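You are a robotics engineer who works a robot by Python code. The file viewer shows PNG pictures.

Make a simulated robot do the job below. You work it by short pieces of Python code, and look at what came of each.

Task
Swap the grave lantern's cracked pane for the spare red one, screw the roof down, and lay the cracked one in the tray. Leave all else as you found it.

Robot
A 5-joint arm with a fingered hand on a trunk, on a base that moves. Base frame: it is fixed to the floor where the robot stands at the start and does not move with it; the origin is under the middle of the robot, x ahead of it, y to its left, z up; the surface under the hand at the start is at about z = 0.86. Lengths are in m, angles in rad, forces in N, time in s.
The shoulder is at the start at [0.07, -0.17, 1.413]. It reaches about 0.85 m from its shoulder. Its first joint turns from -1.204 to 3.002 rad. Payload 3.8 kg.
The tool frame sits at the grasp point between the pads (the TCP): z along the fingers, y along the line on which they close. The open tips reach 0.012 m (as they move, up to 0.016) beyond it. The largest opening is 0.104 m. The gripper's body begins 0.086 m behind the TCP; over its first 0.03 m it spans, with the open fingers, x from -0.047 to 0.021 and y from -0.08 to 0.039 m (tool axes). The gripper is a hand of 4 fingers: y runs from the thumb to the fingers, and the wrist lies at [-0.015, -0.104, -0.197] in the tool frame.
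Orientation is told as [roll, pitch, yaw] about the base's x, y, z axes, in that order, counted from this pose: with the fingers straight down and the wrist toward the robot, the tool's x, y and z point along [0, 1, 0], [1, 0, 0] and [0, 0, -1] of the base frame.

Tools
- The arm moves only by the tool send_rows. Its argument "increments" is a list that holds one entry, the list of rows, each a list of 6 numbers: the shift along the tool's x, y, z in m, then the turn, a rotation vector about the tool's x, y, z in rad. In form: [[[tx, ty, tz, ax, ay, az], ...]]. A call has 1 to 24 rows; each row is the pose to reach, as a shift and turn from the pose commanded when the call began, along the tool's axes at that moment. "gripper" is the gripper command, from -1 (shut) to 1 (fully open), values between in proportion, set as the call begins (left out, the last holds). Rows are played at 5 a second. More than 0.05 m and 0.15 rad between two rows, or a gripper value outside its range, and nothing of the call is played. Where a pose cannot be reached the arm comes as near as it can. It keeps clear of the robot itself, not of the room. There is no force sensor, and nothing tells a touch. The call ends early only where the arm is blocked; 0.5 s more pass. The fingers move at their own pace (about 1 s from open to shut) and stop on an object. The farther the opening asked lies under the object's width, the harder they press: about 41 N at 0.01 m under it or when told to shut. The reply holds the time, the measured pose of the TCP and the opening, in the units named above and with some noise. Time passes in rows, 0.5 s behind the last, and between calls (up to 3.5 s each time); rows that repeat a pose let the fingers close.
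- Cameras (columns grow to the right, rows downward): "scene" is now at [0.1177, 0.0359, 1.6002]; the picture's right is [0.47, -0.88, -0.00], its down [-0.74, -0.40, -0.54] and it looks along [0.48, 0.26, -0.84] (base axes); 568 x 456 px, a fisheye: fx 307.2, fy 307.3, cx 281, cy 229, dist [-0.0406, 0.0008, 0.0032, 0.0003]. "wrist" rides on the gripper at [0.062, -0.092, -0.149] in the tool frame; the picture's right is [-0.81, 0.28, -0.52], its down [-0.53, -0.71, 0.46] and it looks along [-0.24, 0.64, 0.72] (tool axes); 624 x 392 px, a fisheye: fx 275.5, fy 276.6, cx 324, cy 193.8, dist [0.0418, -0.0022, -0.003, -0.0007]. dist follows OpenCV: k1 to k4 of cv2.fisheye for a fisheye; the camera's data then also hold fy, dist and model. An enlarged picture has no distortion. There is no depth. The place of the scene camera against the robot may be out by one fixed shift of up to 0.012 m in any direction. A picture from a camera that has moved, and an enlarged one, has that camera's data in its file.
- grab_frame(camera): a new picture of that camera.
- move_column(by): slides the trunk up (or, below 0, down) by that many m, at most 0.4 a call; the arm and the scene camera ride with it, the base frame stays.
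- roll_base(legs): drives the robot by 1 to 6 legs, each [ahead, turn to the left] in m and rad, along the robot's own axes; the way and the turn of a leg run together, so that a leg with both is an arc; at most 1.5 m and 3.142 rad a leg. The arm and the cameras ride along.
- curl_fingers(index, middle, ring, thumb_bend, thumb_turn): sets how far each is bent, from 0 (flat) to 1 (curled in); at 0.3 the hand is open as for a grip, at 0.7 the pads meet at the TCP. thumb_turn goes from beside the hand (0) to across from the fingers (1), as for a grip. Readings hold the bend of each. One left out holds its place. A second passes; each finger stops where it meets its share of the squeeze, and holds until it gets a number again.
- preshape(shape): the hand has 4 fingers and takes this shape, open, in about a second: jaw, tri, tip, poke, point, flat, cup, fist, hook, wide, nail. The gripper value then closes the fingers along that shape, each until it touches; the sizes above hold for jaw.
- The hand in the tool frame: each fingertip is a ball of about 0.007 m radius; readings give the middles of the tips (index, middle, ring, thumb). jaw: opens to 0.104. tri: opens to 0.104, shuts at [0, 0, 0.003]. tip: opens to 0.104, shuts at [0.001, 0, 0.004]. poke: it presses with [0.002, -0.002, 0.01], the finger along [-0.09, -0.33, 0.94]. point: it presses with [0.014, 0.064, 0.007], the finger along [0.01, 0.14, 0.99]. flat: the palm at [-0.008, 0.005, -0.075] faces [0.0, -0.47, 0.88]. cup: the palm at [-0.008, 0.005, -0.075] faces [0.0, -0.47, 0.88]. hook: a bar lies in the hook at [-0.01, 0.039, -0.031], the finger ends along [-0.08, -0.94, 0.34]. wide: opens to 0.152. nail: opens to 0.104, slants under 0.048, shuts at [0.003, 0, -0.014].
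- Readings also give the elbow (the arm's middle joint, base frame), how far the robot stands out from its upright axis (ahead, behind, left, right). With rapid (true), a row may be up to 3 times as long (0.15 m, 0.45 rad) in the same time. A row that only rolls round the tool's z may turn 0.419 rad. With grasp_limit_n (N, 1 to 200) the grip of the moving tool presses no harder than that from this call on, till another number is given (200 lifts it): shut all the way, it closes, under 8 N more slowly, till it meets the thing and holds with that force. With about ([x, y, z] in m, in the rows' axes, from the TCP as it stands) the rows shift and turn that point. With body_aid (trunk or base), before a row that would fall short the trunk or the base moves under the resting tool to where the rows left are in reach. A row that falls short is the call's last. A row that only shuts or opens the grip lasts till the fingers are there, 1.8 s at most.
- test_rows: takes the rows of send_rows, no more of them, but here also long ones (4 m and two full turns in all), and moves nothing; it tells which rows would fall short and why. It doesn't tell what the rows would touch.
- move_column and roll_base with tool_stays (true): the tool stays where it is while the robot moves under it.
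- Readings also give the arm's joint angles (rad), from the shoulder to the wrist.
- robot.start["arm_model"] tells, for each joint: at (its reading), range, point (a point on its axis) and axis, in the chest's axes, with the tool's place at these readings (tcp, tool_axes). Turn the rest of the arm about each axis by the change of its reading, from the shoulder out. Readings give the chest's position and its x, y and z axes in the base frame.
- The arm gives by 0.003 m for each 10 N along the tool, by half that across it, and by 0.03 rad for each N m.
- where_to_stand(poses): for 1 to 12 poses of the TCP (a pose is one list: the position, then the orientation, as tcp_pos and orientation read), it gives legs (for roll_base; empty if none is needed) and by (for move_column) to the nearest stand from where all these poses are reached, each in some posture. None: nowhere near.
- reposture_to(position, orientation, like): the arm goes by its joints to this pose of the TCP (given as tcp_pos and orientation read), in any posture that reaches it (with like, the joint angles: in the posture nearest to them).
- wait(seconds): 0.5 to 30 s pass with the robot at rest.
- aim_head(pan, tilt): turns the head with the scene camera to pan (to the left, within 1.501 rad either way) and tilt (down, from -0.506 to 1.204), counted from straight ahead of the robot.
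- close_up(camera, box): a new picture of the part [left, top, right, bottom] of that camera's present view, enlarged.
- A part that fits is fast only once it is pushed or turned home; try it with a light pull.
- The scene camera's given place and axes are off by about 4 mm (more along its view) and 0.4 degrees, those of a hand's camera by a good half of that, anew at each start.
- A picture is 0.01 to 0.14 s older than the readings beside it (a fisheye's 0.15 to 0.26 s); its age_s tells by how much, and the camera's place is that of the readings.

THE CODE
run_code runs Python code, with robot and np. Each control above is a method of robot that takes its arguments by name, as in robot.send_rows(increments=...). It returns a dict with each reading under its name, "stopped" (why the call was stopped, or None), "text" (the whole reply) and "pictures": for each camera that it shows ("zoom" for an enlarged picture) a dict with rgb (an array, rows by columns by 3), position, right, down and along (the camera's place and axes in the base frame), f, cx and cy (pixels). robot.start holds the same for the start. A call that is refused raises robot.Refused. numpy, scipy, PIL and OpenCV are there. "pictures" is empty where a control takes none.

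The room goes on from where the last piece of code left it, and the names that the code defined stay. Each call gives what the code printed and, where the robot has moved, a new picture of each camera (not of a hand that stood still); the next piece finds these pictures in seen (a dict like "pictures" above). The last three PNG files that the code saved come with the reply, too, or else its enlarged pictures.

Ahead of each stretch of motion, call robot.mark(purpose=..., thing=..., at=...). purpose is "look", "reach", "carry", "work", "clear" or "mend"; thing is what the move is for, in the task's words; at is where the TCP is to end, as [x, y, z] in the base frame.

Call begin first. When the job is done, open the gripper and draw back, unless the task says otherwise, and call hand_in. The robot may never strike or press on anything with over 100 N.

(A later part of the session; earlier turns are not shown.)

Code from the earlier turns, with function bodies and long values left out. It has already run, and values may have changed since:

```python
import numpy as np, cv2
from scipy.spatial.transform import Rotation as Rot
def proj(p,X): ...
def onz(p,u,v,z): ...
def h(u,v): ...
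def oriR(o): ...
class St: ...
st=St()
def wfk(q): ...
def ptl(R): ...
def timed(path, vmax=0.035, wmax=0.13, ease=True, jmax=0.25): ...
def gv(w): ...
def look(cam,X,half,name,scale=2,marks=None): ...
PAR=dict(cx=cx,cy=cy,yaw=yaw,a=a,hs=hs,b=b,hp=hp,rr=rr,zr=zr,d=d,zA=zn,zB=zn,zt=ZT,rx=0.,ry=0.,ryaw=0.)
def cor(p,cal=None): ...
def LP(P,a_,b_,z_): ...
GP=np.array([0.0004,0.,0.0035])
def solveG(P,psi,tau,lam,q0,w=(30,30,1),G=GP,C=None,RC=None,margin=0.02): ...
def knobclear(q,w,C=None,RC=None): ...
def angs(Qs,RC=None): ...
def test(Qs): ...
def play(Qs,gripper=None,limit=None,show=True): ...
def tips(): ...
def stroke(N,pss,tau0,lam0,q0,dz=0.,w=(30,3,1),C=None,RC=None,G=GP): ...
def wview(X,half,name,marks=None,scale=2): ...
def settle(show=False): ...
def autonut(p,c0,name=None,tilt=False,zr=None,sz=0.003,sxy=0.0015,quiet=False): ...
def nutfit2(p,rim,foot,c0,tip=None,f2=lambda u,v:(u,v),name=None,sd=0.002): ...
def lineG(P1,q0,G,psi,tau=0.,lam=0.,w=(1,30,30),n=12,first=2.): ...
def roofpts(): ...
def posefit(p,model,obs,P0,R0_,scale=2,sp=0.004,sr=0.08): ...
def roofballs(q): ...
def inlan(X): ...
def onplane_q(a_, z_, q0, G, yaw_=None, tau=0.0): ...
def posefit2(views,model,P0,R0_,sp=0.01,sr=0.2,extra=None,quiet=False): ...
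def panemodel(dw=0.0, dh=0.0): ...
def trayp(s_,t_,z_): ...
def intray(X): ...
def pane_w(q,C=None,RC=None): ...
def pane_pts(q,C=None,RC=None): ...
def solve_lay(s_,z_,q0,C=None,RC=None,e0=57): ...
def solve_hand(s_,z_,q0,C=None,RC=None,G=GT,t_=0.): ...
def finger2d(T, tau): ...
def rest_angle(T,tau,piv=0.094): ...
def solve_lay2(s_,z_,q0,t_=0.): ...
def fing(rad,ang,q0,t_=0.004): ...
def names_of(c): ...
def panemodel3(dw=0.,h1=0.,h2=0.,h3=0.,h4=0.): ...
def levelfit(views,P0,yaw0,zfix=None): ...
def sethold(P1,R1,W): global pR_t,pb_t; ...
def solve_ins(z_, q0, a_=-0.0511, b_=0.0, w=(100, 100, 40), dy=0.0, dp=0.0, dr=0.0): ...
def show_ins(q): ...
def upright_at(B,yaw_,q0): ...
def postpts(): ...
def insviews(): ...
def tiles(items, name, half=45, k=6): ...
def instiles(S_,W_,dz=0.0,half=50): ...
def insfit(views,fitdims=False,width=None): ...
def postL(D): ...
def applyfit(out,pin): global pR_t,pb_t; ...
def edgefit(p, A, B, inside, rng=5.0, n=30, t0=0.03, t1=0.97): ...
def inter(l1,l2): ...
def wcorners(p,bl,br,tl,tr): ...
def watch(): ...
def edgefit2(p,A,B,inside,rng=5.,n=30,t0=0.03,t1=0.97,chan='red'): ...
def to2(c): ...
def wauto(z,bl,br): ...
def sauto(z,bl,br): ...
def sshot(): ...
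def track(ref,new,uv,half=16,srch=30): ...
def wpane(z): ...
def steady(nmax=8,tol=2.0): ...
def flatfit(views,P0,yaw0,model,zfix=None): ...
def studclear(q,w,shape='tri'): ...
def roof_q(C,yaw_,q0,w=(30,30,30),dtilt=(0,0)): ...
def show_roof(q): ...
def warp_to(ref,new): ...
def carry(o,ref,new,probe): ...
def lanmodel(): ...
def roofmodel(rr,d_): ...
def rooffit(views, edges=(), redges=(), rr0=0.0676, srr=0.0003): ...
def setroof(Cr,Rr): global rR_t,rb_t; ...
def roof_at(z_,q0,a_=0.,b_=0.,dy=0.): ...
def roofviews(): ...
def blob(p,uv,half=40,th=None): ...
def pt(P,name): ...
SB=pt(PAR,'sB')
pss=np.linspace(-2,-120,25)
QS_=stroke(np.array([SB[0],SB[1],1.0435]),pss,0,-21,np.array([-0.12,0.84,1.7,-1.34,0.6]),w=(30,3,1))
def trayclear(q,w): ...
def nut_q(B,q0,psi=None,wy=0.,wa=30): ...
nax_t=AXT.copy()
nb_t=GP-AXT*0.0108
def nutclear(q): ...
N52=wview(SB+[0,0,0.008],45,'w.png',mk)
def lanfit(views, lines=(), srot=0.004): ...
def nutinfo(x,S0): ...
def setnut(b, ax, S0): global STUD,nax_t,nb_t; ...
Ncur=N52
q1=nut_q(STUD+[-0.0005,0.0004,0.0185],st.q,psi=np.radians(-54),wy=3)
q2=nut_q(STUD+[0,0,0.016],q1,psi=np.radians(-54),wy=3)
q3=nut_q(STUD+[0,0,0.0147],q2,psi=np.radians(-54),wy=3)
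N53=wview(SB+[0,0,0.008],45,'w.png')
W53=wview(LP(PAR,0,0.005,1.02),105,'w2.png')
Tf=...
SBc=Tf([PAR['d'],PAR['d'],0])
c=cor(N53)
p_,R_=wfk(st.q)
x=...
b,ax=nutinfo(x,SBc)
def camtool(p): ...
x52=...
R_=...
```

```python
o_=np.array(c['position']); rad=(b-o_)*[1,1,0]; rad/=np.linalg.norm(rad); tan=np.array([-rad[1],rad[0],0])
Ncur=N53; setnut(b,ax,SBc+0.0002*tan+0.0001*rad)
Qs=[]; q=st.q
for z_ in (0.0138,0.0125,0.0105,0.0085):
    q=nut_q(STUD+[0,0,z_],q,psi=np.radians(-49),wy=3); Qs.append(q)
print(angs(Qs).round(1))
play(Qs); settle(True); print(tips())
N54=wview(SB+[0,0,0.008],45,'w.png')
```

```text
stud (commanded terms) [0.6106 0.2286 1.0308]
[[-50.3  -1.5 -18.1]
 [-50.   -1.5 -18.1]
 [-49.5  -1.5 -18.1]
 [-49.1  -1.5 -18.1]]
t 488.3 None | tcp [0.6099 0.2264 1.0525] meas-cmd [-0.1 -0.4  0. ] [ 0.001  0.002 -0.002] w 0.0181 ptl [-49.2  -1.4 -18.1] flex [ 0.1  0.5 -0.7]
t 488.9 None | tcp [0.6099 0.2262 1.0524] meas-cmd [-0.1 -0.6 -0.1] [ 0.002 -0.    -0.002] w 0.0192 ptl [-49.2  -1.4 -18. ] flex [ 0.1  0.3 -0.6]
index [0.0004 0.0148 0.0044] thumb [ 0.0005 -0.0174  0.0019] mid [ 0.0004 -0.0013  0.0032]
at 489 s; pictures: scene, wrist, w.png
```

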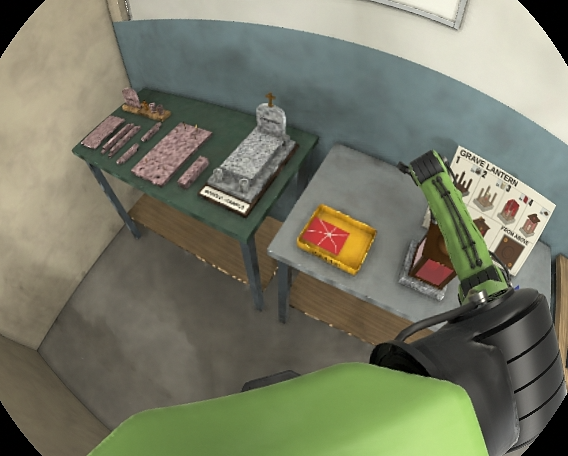

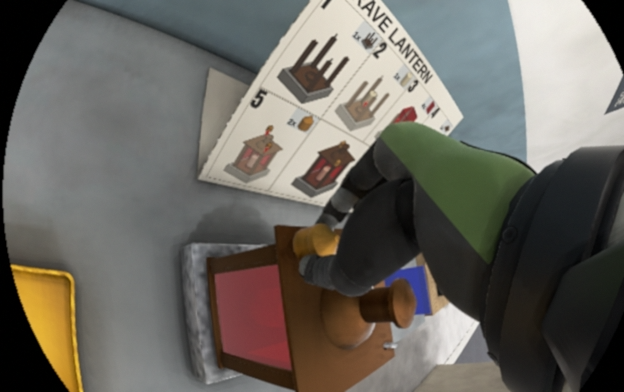

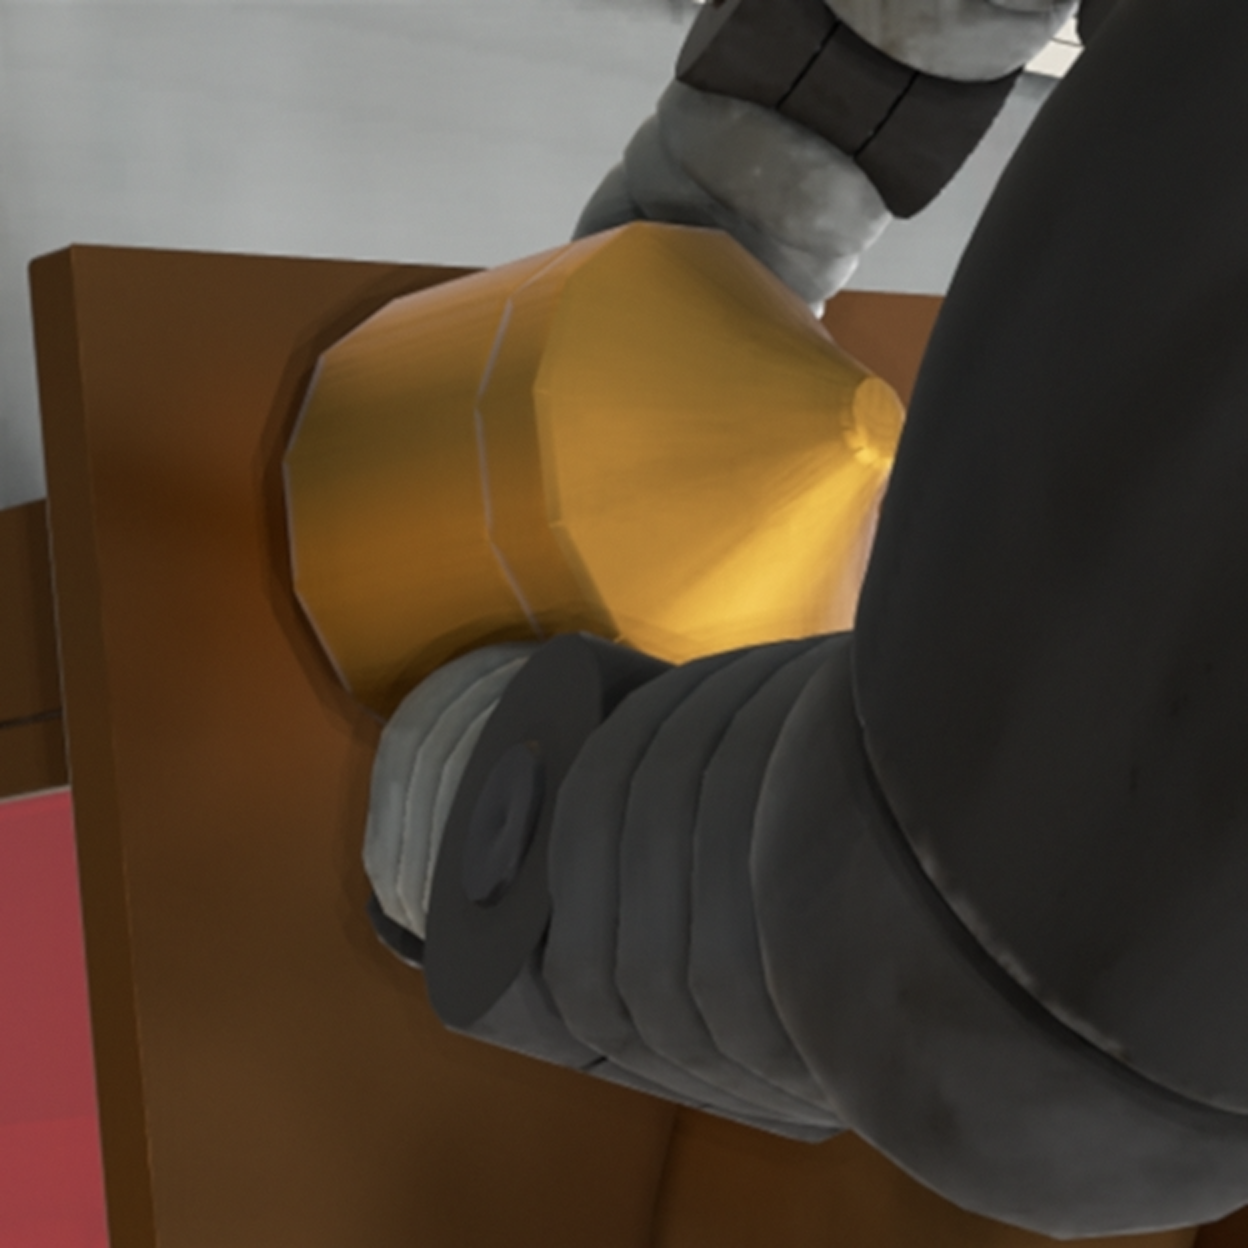

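```python
Qs=[]; q=st.q
for z_ in (0.0065,0.004,0.0025,0.0019):
    q=nut_q(STUD+[0,0,z_],q,psi=np.radians(-48),wy=3); Qs.append(q)
Gn=nb_t+nax_t*0.0108; p_,R_=wfk(q); Ng=p_+R_@Gn; ps0=angs([q])[0][0]
QF=stroke(Ng,np.linspace(ps0,-120,22),-1,-18,q,dz=-0.0002,w=(30,3,1),G=Gn); print(Ng,angs(QF)[::3].round(1),np.abs(np.diff(np.r_[[q],QF],axis=0)).max())
rows=timed(np.r_[[q],QF[1:]],wmax=0.12,jmax=0.18); print(len(rows),test(Qs+list(rows)))
print([np.round(np.degrees(np.arccos((wfk(q)[1]@nax_t)[2])),1) for q in rows],min(knobclear(q,0.038) for q in rows))
play(Qs); settle(); N55=wview(SB+[0,0,0.002],45,'w.png')
```

```text
[0.6106 0.2286 1.0435] [[ -47.3   -1.1  -18.5]
 [ -57.7   -0.7  -16.2]
 [ -68.1   -0.3  -14.5]
 [ -78.5    0.   -13.4]
 [ -88.9    0.3  -13.1]
 [ -99.2   -2.5   -1.6]
 [-109.6   -1.9    9.9]
 [-120.     1.4   19.1]] 0.1473149579776607
14 every row is in reach
[np.float64(0.6), np.float64(1.9), np.float64(3.2), np.float64(4.1), np.float64(4.8), np.float64(5.2), np.float64(5.2), np.float64(9.7), np.float64(15.4), np.float64(20.9), np.float64(25.9), np.float64(30.7), np.float64(35.1), np.float64(37.2)] 0.003386253072427514
t 489.9 None | tcp [0.6099 0.2269 1.0475] meas-cmd [-0.2  0.1  1.6] [ 0.001  0.002 -0.004] w 0.0188 ptl [-47.6  -1.3 -18.1] flex [-0.4  0.3 -0.6]
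at 490 s; pictures: scene, wrist, w.png
```

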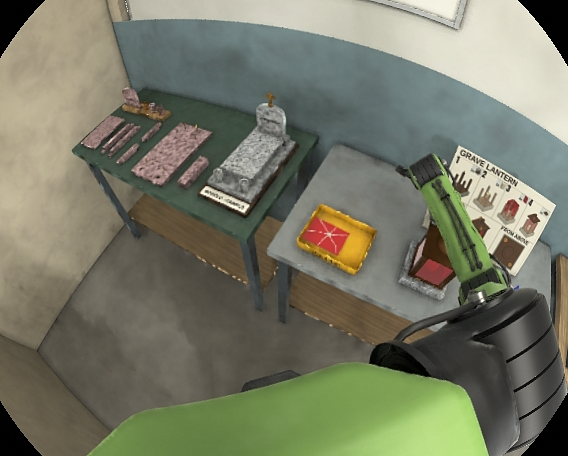

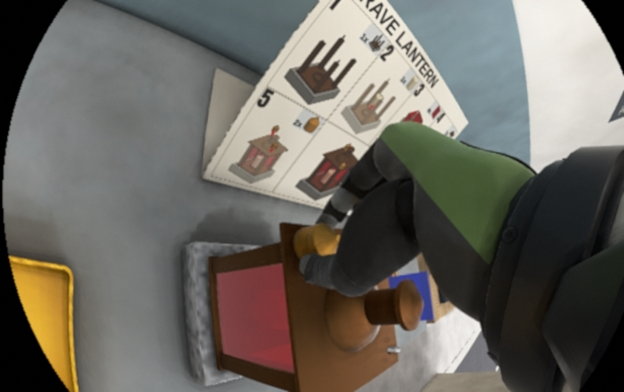

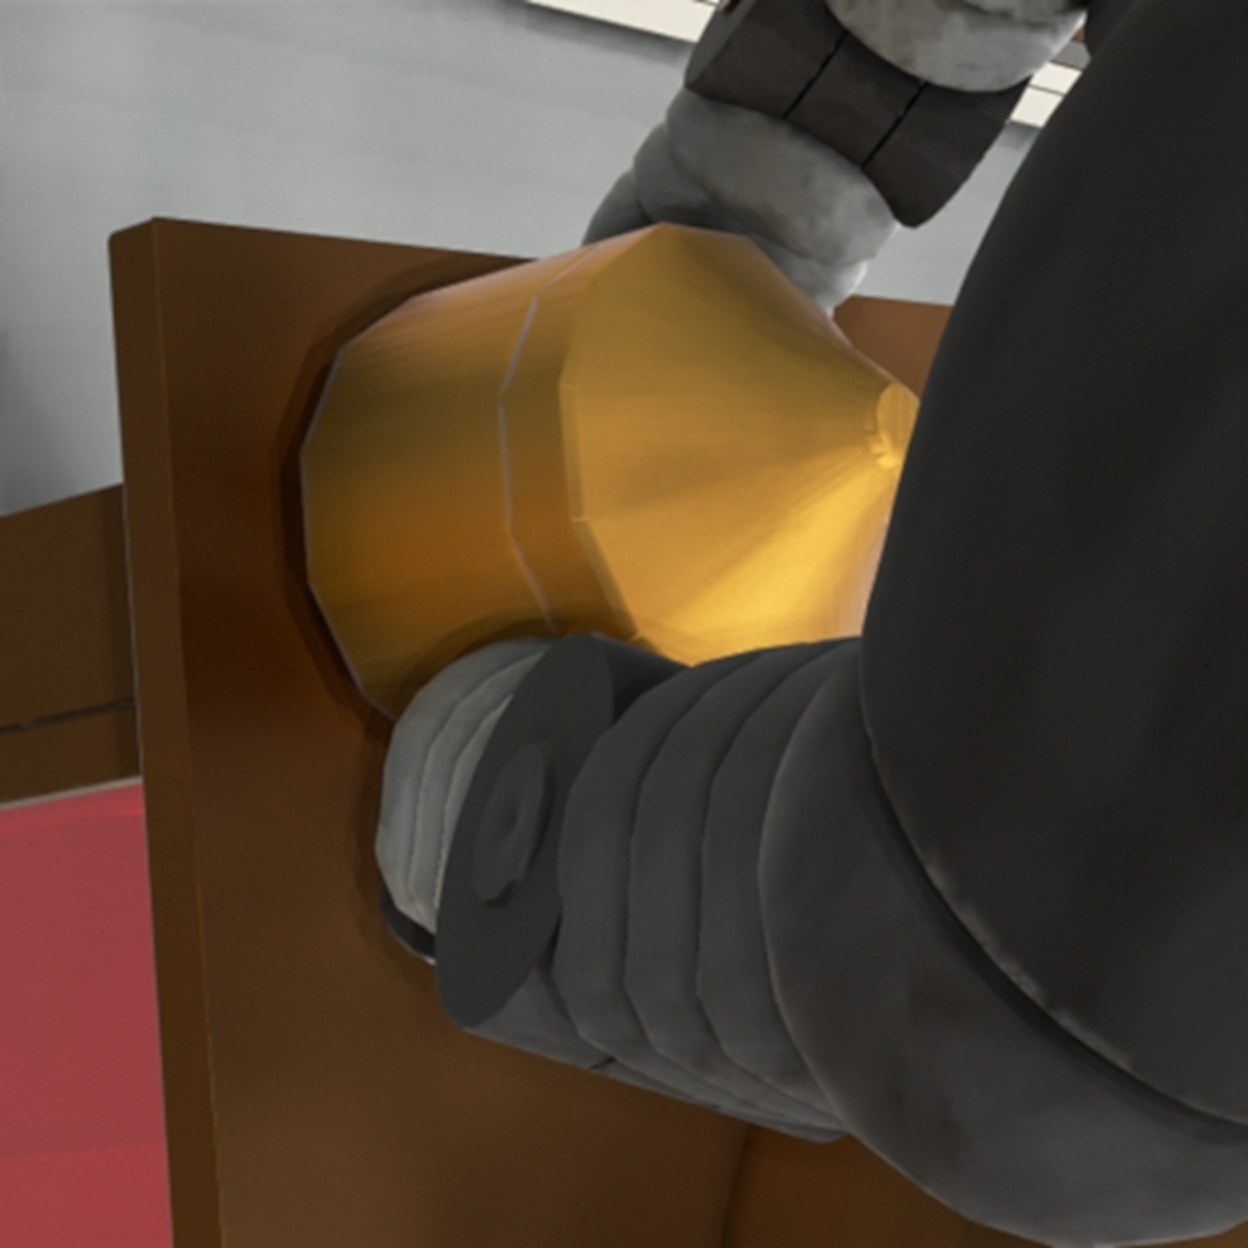

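```python
SEEDB=(pss.copy(),QS_.copy())
def stroke2(N,pss_,seed,tau0=0.,lam0=-21.,dz=0.,w=(30,3,1),G=GP):
    sp,sq=seed; i_=np.argsort(sp); out=[]
    for i,ps in enumerate(pss_):
        q0=np.array([np.interp(ps,sp[i_],sq[i_,k]) for k in range(5)]); f_=i/max(1,len(pss_)-1)
        out.append(solveG(N+[0,0,dz*f_],np.radians(ps),np.radians(tau0),np.radians(lam0),q0,w=w,margin=0.025,G=G))
    return np.array(out)
p_,R_=wfk(st.q); Ng=p_+R_@Gn; ps0=angs([st.q])[0][0]
for lam0,tau0,w_ in ((-21,0,(30,3,1)),(-19,-1,(30,2,2)),(-20,-1,(30,1.5,1))):
    QF=stroke2(Ng,np.linspace(ps0,-120,22),SEEDB,tau0,lam0,0.0003,w_,Gn); print(angs(QF)[::2].round(1).tolist(),np.abs(np.diff(np.r_[[st.q],QF],axis=0)).max().round(3))
    print([float(np.round(np.degrees(np.arccos((wfk(q)[1]@nax_t)[2])),1)) for q in QF],round(min(knobclear(q,0.038) for q in QF),4))
```

```text
[[-47.3, 0.1, -19.8], [-54.3, 0.4, -18.4], [-61.2, 0.6, -17.2], [-68.1, 0.8, -16.3], [-75.0, 1.0, -15.7], [-81.9, 1.2, -15.4], [-88.9, 1.3, -15.4], [-95.8, 3.2, -19.4], [-102.7, 3.3, -20.3], [-109.6, 2.4, -19.4], [-116.5, 1.1, -17.6]] 0.151
[2.4, 2.0, 1.8, 1.9, 2.2, 2.5, 2.9, 3.2, 3.4, 3.6, 3.8, 3.8, 3.8, 3.8, 4.9, 5.4, 5.3, 4.8, 4.1, 3.3, 2.6, 2.4] 0.0093
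[[-47.3, -0.8, -18.8], [-54.3, 0.1, -18.1], [-61.2, 0.9, -17.6], [-68.1, 1.5, -17.3], [-75.0, 1.9, -17.2], [-81.9, 2.2, -17.2], [-88.9, 2.2, -17.3], [-95.8, 3.2, -19.4], [-102.7, 3.3, -20.3], [-109.6, 2.4, -19.4], [-116.5, 1.2, -17.7]] 0.105
[1.0, 1.2, 1.6, 2.0, 2.4, 2.7, 3.0, 3.3, 3.5, 3.7, 3.8, 3.8, 3.8, 3.7, 4.9, 5.4, 5.3, 4.8, 4.1, 3.3, 2.7, 2.6] 0.0092
[[-47.3, -0.5, -19.1], [-54.3, 0.1, -18.1], [-61.2, 0.6, -17.3], [-68.1, 1.1, -16.8], [-75.0, 1.5, -16.5], [-81.9, 1.8, -16.5], [-88.9, 1.9, -16.6], [-95.8, 3.2, -19.4], [-102.7, 3.3, -20.3], [-109.6, 2.4, -19.4], [-116.5, 1.1, -17.6]] 0.12
[1.4, 1.3, 1.5, 1.9, 2.2, 2.6, 2.9, 3.2, 3.4, 3.5, 3.6, 3.7, 3.7, 3.6, 4.9, 5.4, 5.3, 4.8, 4.1, 3.3, 2.6, 2.5] 0.0092
at 490 s; pictures: none, as the robot has not moved
```

```python
QF=stroke2(Ng,np.linspace(ps0,-120,22),SEEDB,-1,-19,0.0003,(30,2,2),Gn); assert angs(QF)[:,2].max()<-10
robot.mark(purpose='work',thing='roof nut',at=[float(v) for v in Ng])
play(timed(np.r_[[st.q],QF[1:]],wmax=0.12,jmax=0.18)); print(tips())
NAX=np.array([STUD[0],STUD[1],STUD[2]+0.0032+0.0105]); ZR_=STUD[2]
def swing(N,ps_to,seed,wopen=0.038,**kw):
    p0=np.degrees(ptl(st.Rc)[0]); QB=stroke2(N,np.linspace(p0,ps_to,25),seed,**kw); assert np.abs(np.diff(np.r_[[st.q],QB],axis=0)).max()<0.25
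    play([st.q]+list(timed(np.r_[[st.q],QB[1:]],wmax=0.142,jmax=0.2)),gripper=gv(wopen),show=False)
def twist(N,ps_to,seed,dz=0.,wgrip=0.016,limit=35,wmax=0.142,**kw):
    p0=np.degrees(ptl(st.Rc)[0]); QF=stroke2(N,np.linspace(p0,ps_to,25),seed,dz=dz,**kw); assert np.abs(np.diff(np.r_[[st.q],QF],axis=0)).max()<0.25
    play([st.q]*3+list(timed(np.r_[[st.q],QF[1:]],wmax=wmax,jmax=0.2)),gripper=gv(wgrip),limit=limit,show=False)
swing(NAX,-2,SEEDB); settle(True); print(tips())
N56=look('wrist',NAX,45,'nb.png',1); x=autonut(N56,np.array([STUD[0],STUD[1],ZR_+0.0212]),'nb.png',zr=ZR_); W56=wview(NAX+[0,0,-0.01],75,'w.png')
```

```text
t 493.3 None | tcp [0.6075 0.2272 1.0461] meas-cmd [-1.1 -1.3 -0. ] [ 0.002  0.004 -0.004] w 0.0194 ptl [-120.2    1.1  -17.9] flex [ 0.2  0.2 -0.7]
index [0.0012 0.0147 0.0035] thumb [ 0.0011 -0.0179  0.002 ] mid [ 0.0011 -0.0016  0.0027]
t 498.7 None | tcp [0.6096 0.2306 1.0468] meas-cmd [-1.   0.4 -0.9] [ 0.    -0.001 -0.004] w 0.0386 ptl [ -2.2  -1.  -32.5] flex [1.1 0.7 0.3]
index [-0.0005  0.0261  0.0049] thumb [-0.0004 -0.0274  0.0031] mid [-0.0004 -0.0006  0.004 ]
  rim [0.6121 0.2276 1.0517] over roof 20.9 phase 3.0 tilt  score -4.41 | in tool [-0.0007  0.0026  0.0042] rim over grip 8.0
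at 499 s; pictures: scene, wrist, nb.png, w.png
```

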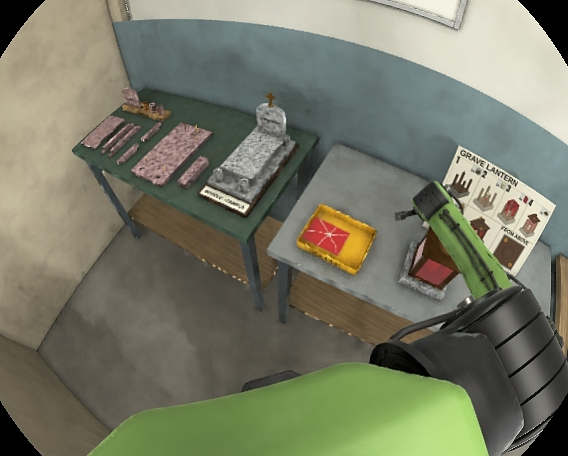

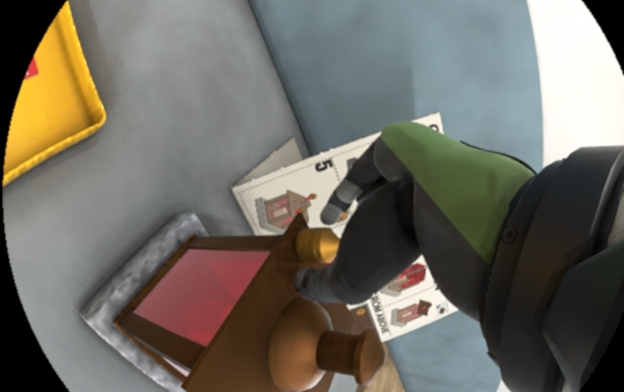

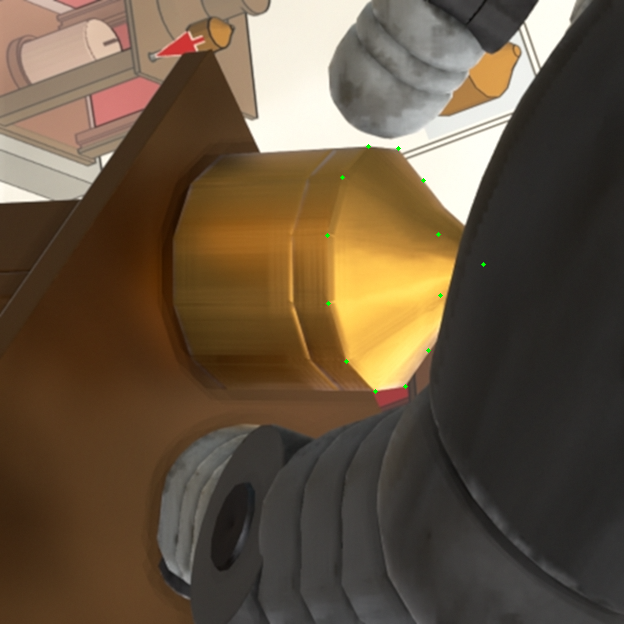

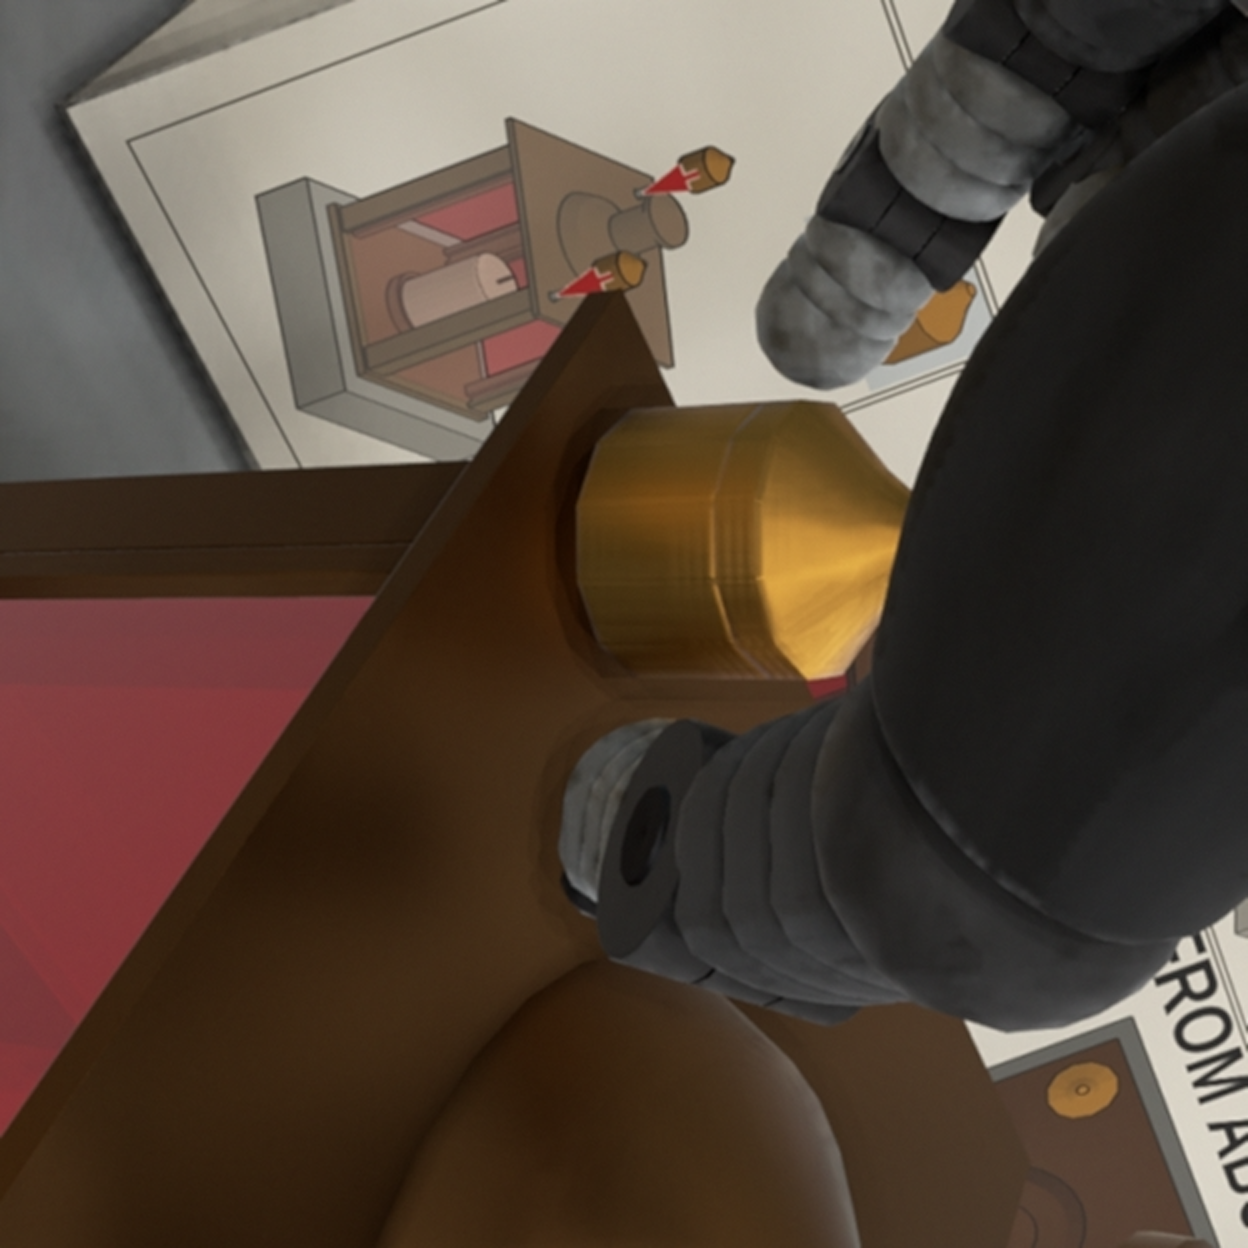

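```python
def nuth(N,x,cpix,corner,stud):
    c=cor(N); Cn=onz(c,cpix[0],cpix[1],ZR_); S=Cn+(pt(PAR,stud)-pt(PAR,corner))*[1,1,0]; o=np.array(c['position']); dv=x[:3]-o
    t=((S-o)[:2]@dv[:2])/(dv[:2]@dv[:2]); return (o[2]+t*dv[2]-ZR_)*1000
def gray_track(ref,new,c0,half=22,srch=45):
    d_,sc=track(ref,new,to2(c0),half,srch); return np.array(c0)+d_/2,sc
REFB=(N56,np.array([212.5,52.0])); hB0=nuth(N56,x,REFB[1],'roof_fl','sB'); print('start height',hB0)
phB=3.0; totB=72.0; LOGB=[(totB,hB0,phB)]
def measB(expect):
    global phB,totB
    N=look('wrist',NAX,45,'nb.png',1); x=autonut(N,np.array([0.6118,0.2277,ZR_+0.018+max(0,0.0031-totB/360*0.00072)]),'nb.png',zr=ZR_,quiet=True)
    cp,sc=gray_track(REFB[0],N,REFB[1]); hh=nuth(N,x,cp,'roof_fl','sB'); ph=((np.degrees(x[3]-PAR['yaw'])+15)%30)-15
    turn=expect+((phB-ph-expect+15)%30-15); totB+=turn; phB=ph; LOGB.append((totB,hh,ph)); P_,R_=camtool(N); g=x[:3].copy(); g[2]=(P_+R_@GP)[2]
    print('t %.0f turn %.1f total %.0f phase %.1f height %.2f (match %.2f) | nut in tool'%(st.r['time_s'],turn,totB,ph,hh,sc),np.round(R_.T@(g-P_)*1000,1),'rim over grip %.1f'%((x[2]-g[2])*1000)); return N,x
NAX=np.array([0.6116,0.2281,ZR_+0.0135])
for i in range(3):
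    twist(NAX,-120,SEEDB,dz=-0.0008); print('  ',tips(),np.round((st.P-st.Pc)*1000,1)); NAX[2]-=0.0002
    swing(NAX,-2,SEEDB); N57,x=measB(112)
```

```text
start height 21.11320158631136
   index [0.0006 0.0156 0.0038] thumb [ 0.001  -0.0171  0.0023] mid [ 0.0008 -0.0008  0.003 ] [-0.2 -2.1 -0.2]
t 508 turn 120.5 total 193 phase 2.5 height 20.55 (match 0.94) | nut in tool [ 0.1 -0.7  3.7] rim over grip 6.5
   index [0.0009 0.0149 0.0032] thumb [ 0.0024 -0.0156  0.0024] mid [ 0.0016 -0.0003  0.0028] [ 1.7 -2.7 -0.7]
t 518 turn 122.9 total 315 phase -0.4 height 20.41 (match 0.95) | nut in tool [ 0.6 -0.2  3.4] rim over grip 6.3
   index [0.0014 0.0165 0.0044] thumb [ 0.0015 -0.0159  0.0015] mid [0.0014 0.0003 0.003 ] [-0.9 -1.5 -0.5]
t 528 turn 116.9 total 432 phase 2.6 height 20.35 (match 0.96) | nut in tool [ 0.4 -0.5  3.5] rim over grip 5.7
at 528 s; pictures: scene, wrist, nb.png
```

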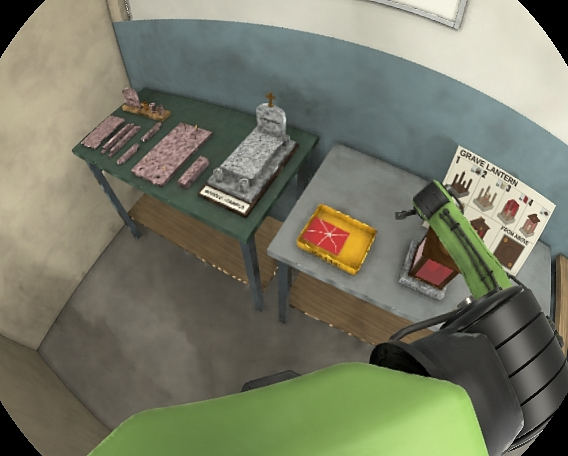

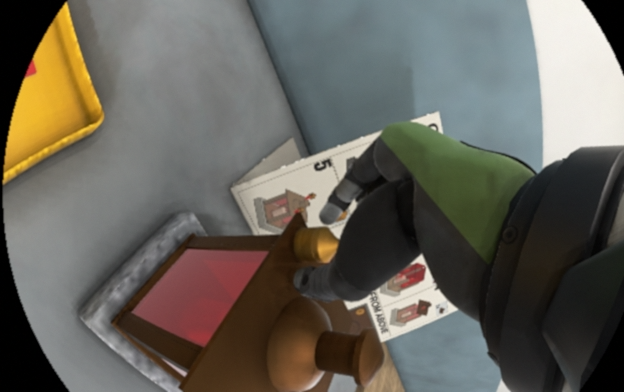

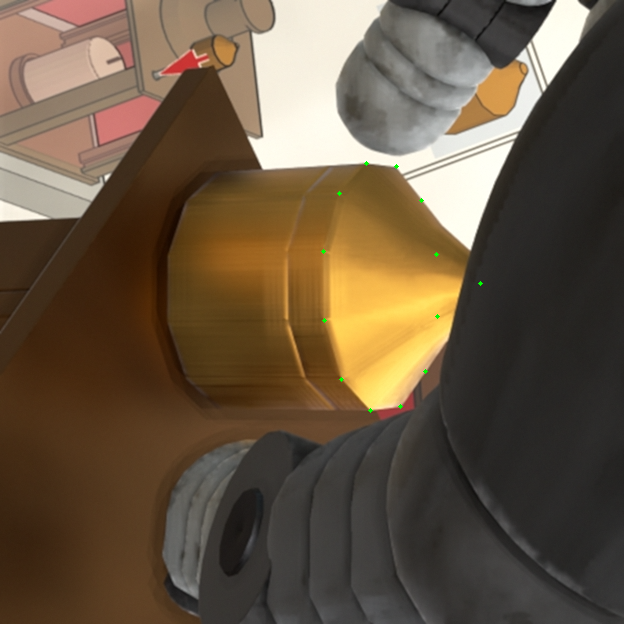

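```python
NAX[2]-=0.0007
for end in (-111,-120,-120,-120):
    twist(NAX,end,SEEDB,dz=-0.0008); print('  ',tips(),np.round((st.P-st.Pc)*1000,1)); NAX[2]-=0.00024
    swing(NAX,-2,SEEDB); N57,x=measB(-end-2)
```

```text
index [0.001  0.0152 0.0035] thumb [ 0.0015 -0.0183  0.0029] mid [ 0.0013 -0.0016  0.0032] [-1.5 -2.   0.5]
t 537 turn 109.6 total 542 phase 13.0 height 20.02 (match 0.98) | nut in tool [ 0.8 -1.5  3.2] rim over grip 7.2
   index [-0.0001  0.0154  0.0031] thumb [ 0.0013 -0.0159  0.0016] mid [ 0.0006 -0.0003  0.0024] [-0.5 -1.5 -1. ]
t 546 turn 111.8 total 654 phase -8.7 height 20.04 (match 0.94) | nut in tool [ 1.  -0.3  3.1] rim over grip 7.5
   index [-0.0002  0.0139  0.0032] thumb [ 0.0049 -0.0133  0.0018] mid [0.0024 0.0003 0.0025] [ 2.4 -3.3 -1.1]
t 556 turn 120.0 total 774 phase -8.7 height 19.66 (match 0.89) | nut in tool [ 0.7 -0.4  3.3] rim over grip 6.7
   index [0.0006 0.0155 0.0041] thumb [ 0.0015 -0.0178  0.003 ] mid [ 0.001  -0.0011  0.0036] [ 0.7 -2.3  1.4]
t 565 turn 111.1 total 885 phase 0.2 height 19.48 (match 0.99) | nut in tool [ 0.  -0.5  3.7] rim over grip 6.3
at 565 s; pictures: scene, wrist, nb.png
```

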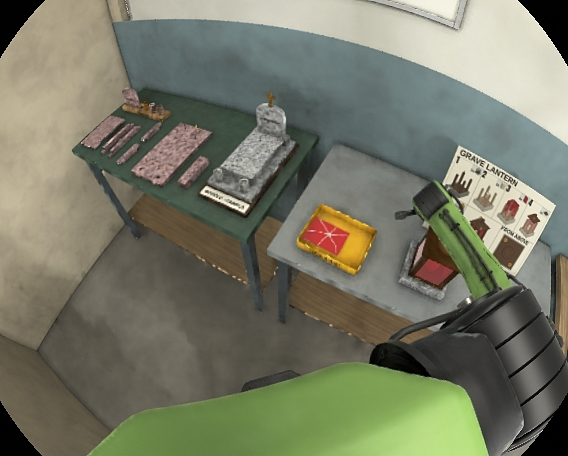

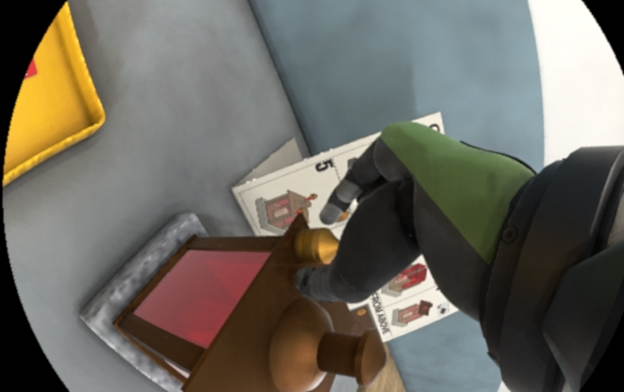

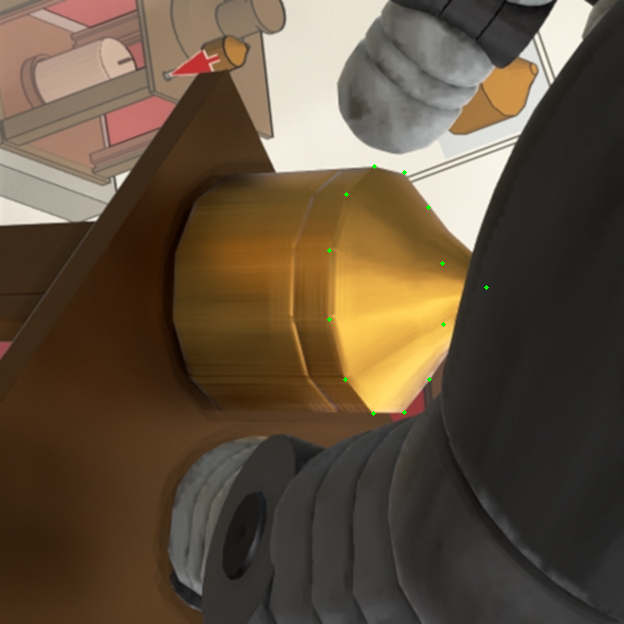

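```python
def stroke2(N,pss_,seed,tau0=0.,lam0=-21.,dz=0.,w=(30,3,1),G=GP,shift=None):
    sp,sq=seed; i_=np.argsort(sp); out=[]
    for i,ps in enumerate(pss_):
        q0=np.array([np.interp(ps,sp[i_],sq[i_,k]) for k in range(5)]); f_=i/max(1,len(pss_)-1); sh=np.zeros(3) if shift is None else shift(ps)
        out.append(solveG(N+[0,0,dz*f_]+sh,np.radians(ps),np.radians(tau0),np.radians(lam0),q0,w=w,margin=0.025,G=G))
    return np.array(out)
shB=lambda ps:np.array([0.0001,-0.0018,0])*np.clip((-2-ps)/118,0,1)
for end in (-120,-120,-120,-120):
    twist(NAX,end,SEEDB,dz=-0.0008,shift=shB); print('  ',tips(),np.round((st.P-st.Pc)*1000,1)); NAX[2]-=0.00024
    swing(NAX,-2,SEEDB,shift=shB); N57,x=measB(-end-4)
```

```text
index [0.0017 0.0152 0.0019] thumb [ 0.0008 -0.0174  0.0032] mid [ 0.0013 -0.0011  0.0026] [-0.8  0.8  0.3]
t 575 turn 117.8 total 1003 phase 2.4 height 19.37 (match 0.91) | nut in tool [0.4 0.1 3.5] rim over grip 6.8
   index [0.0005 0.0134 0.0022] thumb [ 0.0021 -0.0162  0.0019] mid [ 0.0013 -0.0014  0.0021] [ 1.9 -2.7  0.3]
t 584 turn 125.2 total 1128 phase -2.8 height 19.08 (match 0.93) | nut in tool [ 0.4 -0.7  3.5] rim over grip 6.9
   index [0.0025 0.0142 0.0034] thumb [ 0.0005 -0.0182  0.0026] mid [ 0.0015 -0.002   0.003 ] [-0.5 -0.9  0.9]
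t 594 turn 111.2 total 1239 phase 6.0 height 19.01 (match 0.91) | nut in tool [ 0.5 -0.8  3.4] rim over grip 6.6
   index [0.0018 0.0152 0.0022] thumb [ 0.0008 -0.0166  0.0026] mid [ 0.0013 -0.0007  0.0024] [ 1.5 -1.9 -0.3]
t 604 turn 112.9 total 1352 phase 13.2 height 18.63 (match 0.90) | nut in tool [ 0.9 -1.2  3.1] rim over grip 7.2
at 604 s; pictures: scene, wrist, nb.png
```

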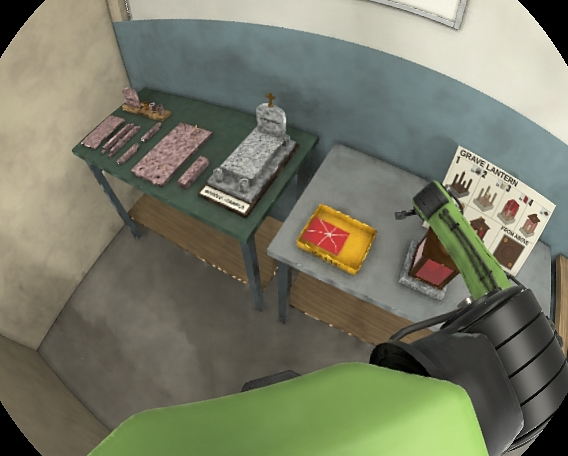

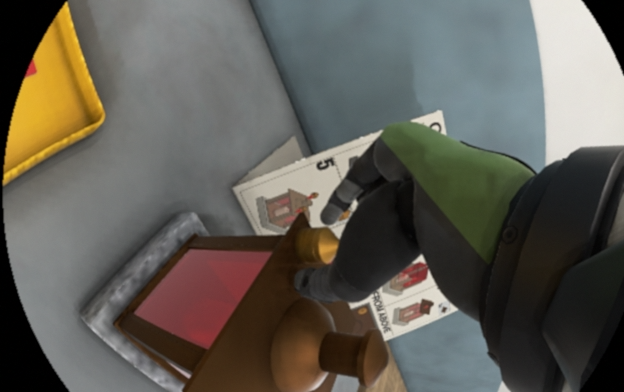

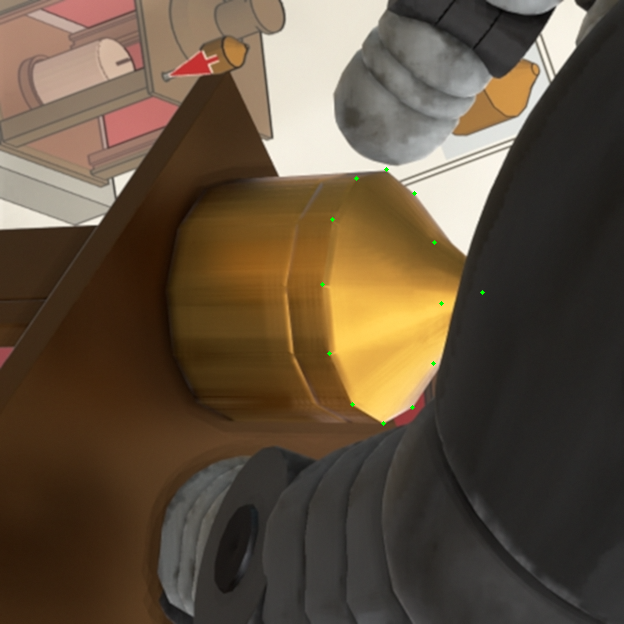

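```python
def more(N,ps_to,seed,wmax=0.1,**kw):
    p0=np.degrees(ptl(st.Rc)[0]); QF=stroke2(N,np.linspace(p0,ps_to,13),seed,**kw); assert np.abs(np.diff(np.r_[[st.q],QF],axis=0)).max()<0.25
    play(list(timed(np.r_[[st.q],QF[1:]],wmax=wmax,jmax=0.2)),show=False)
def heldphase(c0,name):
    settle(); N=look('wrist',c0-[0,0,0.006],45,name,1); x=autonut(N,c0,name,zr=ZR_,quiet=True); ph=((np.degrees(x[3]-PAR['yaw'])+15)%30)-15
    e=Rot.from_matrix(st.R@st.Rc.T).as_rotvec()
    print('t %.0f hand yaw %.1f phase %.1f'%(st.r['time_s'],np.degrees(ptl(st.R)[0]),ph),tips(),np.round((st.P-st.Pc)*1000,1),np.round(e,3)); return N,x,ph
CB0=np.array([0.6116,0.2274,ZR_+0.018])
twist(NAX,-60,SEEDB,dz=-0.0004,shift=shB); NAX[2]-=0.0004; Na,xa,pa=heldphase(CB0,'a.png'); print('expected',((13.2-58+15)%30)-15)
more(NAX,-95,SEEDB,shift=shB); Nb,xb,pb=heldphase(CB0,'b.png'); print('expected',((pa-35+15)%30)-15)
```

```text
t 608 hand yaw -60.2 phase -12.0 index [0.0003 0.0167 0.0039] thumb [ 0.001  -0.0168  0.002 ] mid [ 0.0006 -0.      0.0029] [ 0.3 -0.7 -0.7] [-0.003 -0.    -0.003]
expected -14.799999999999997
t 610 hand yaw -94.9 phase -13.8 index [0.0007 0.0163 0.0036] thumb [ 0.     -0.0178  0.0033] mid [ 0.0003 -0.0008  0.0034] [-0.1 -0.9  0. ] [-0.004 -0.001  0.001]
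expected 12.957733863590512
at 610 s; pictures: scene, wrist, a.png, b.png
```

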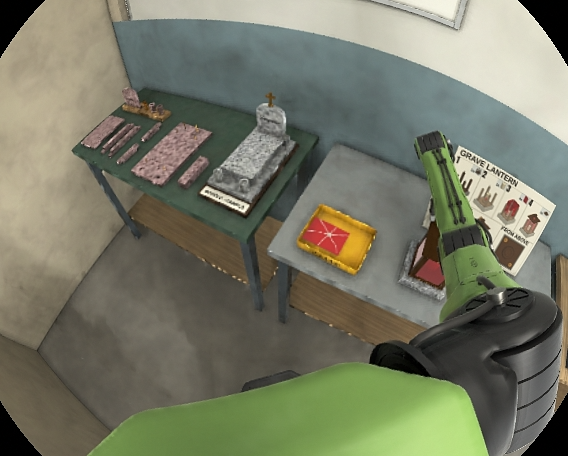

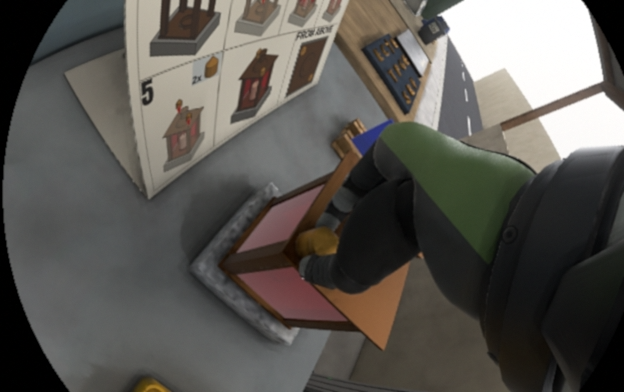

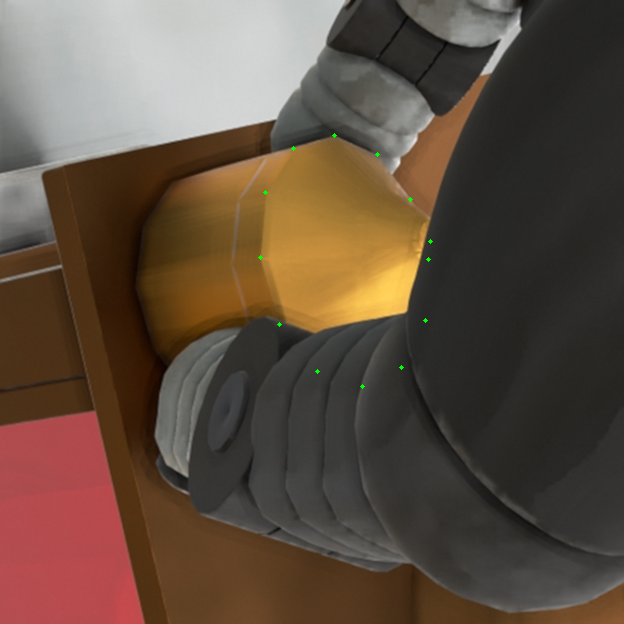

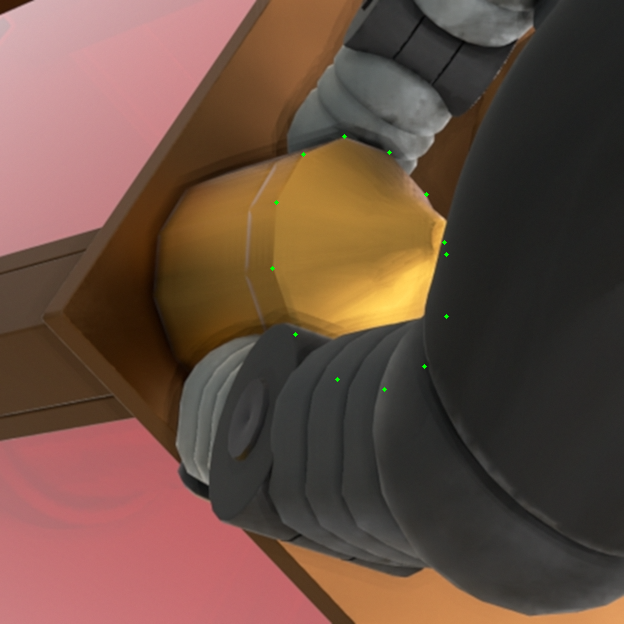

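```python
more(NAX,-112,SEEDB,shift=shB); Nc,xc,pc=heldphase(CB0,'a.png'); print('expected if it follows',((pb-17+15)%30)-15,'if it stands',pb)
```

```text
t 612 hand yaw -111.9 phase -0.2 index [0.0007 0.0163 0.0036] thumb [ 0.0004 -0.0183  0.0027] mid [ 0.0006 -0.001   0.0032] [-0.4 -0.3  0.9] [0.    0.005 0.002]
expected if it follows -0.767480011648388 if it stands -13.767480011648388
at 612 s; pictures: scene, wrist, a.png
```

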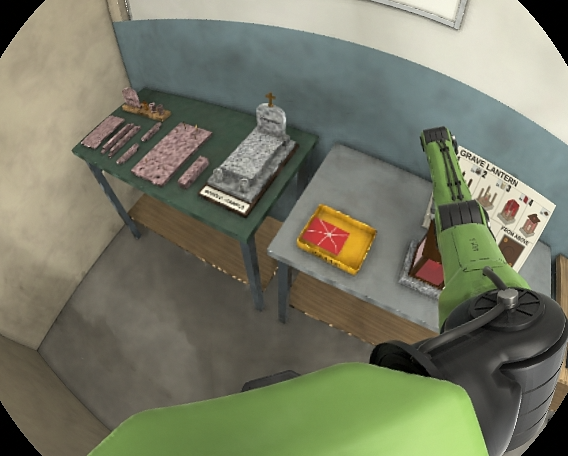

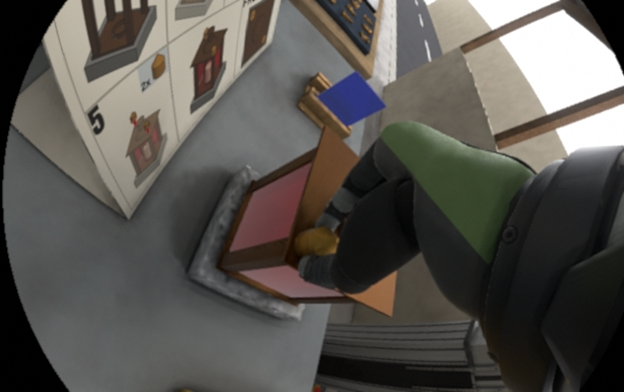

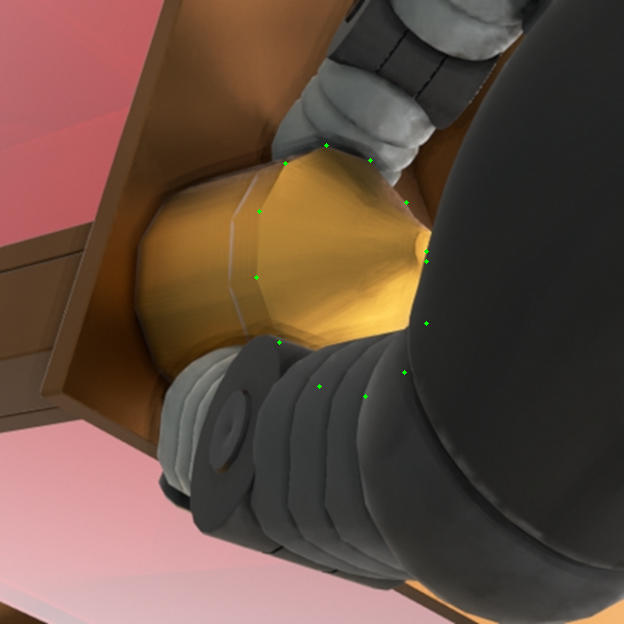

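```python
swing(NAX+[0,0,0.0002],-2,SEEDB,shift=shB); N57,x=measB(103)
twist(NAX,-47,SEEDB,dz=-0.0003,shift=shB); NAX[2]-=0.0003; Na,xa,pa=heldphase(CB0,'a.png'); print('expected if it follows',((phB-45+15)%30)-15,'if it stands',phB)
```

```text
t 617 turn 102.7 total 1455 phase 0.4 height 17.95 (match 0.80) | nut in tool [ 0.7 -0.5  3.3] rim over grip 6.9
t 620 hand yaw -47.0 phase -3.8 index [0.0007 0.0161 0.0034] thumb [-0.0008 -0.0176  0.0029] mid [-0.0001 -0.0008  0.0032] [-0.  -0.2  0.6] [-0.004 -0.003  0.   ]
expected if it follows -14.568578206816795 if it stands 0.4314217931832047
at 620 s; pictures: scene, wrist, nb.png, a.png
```

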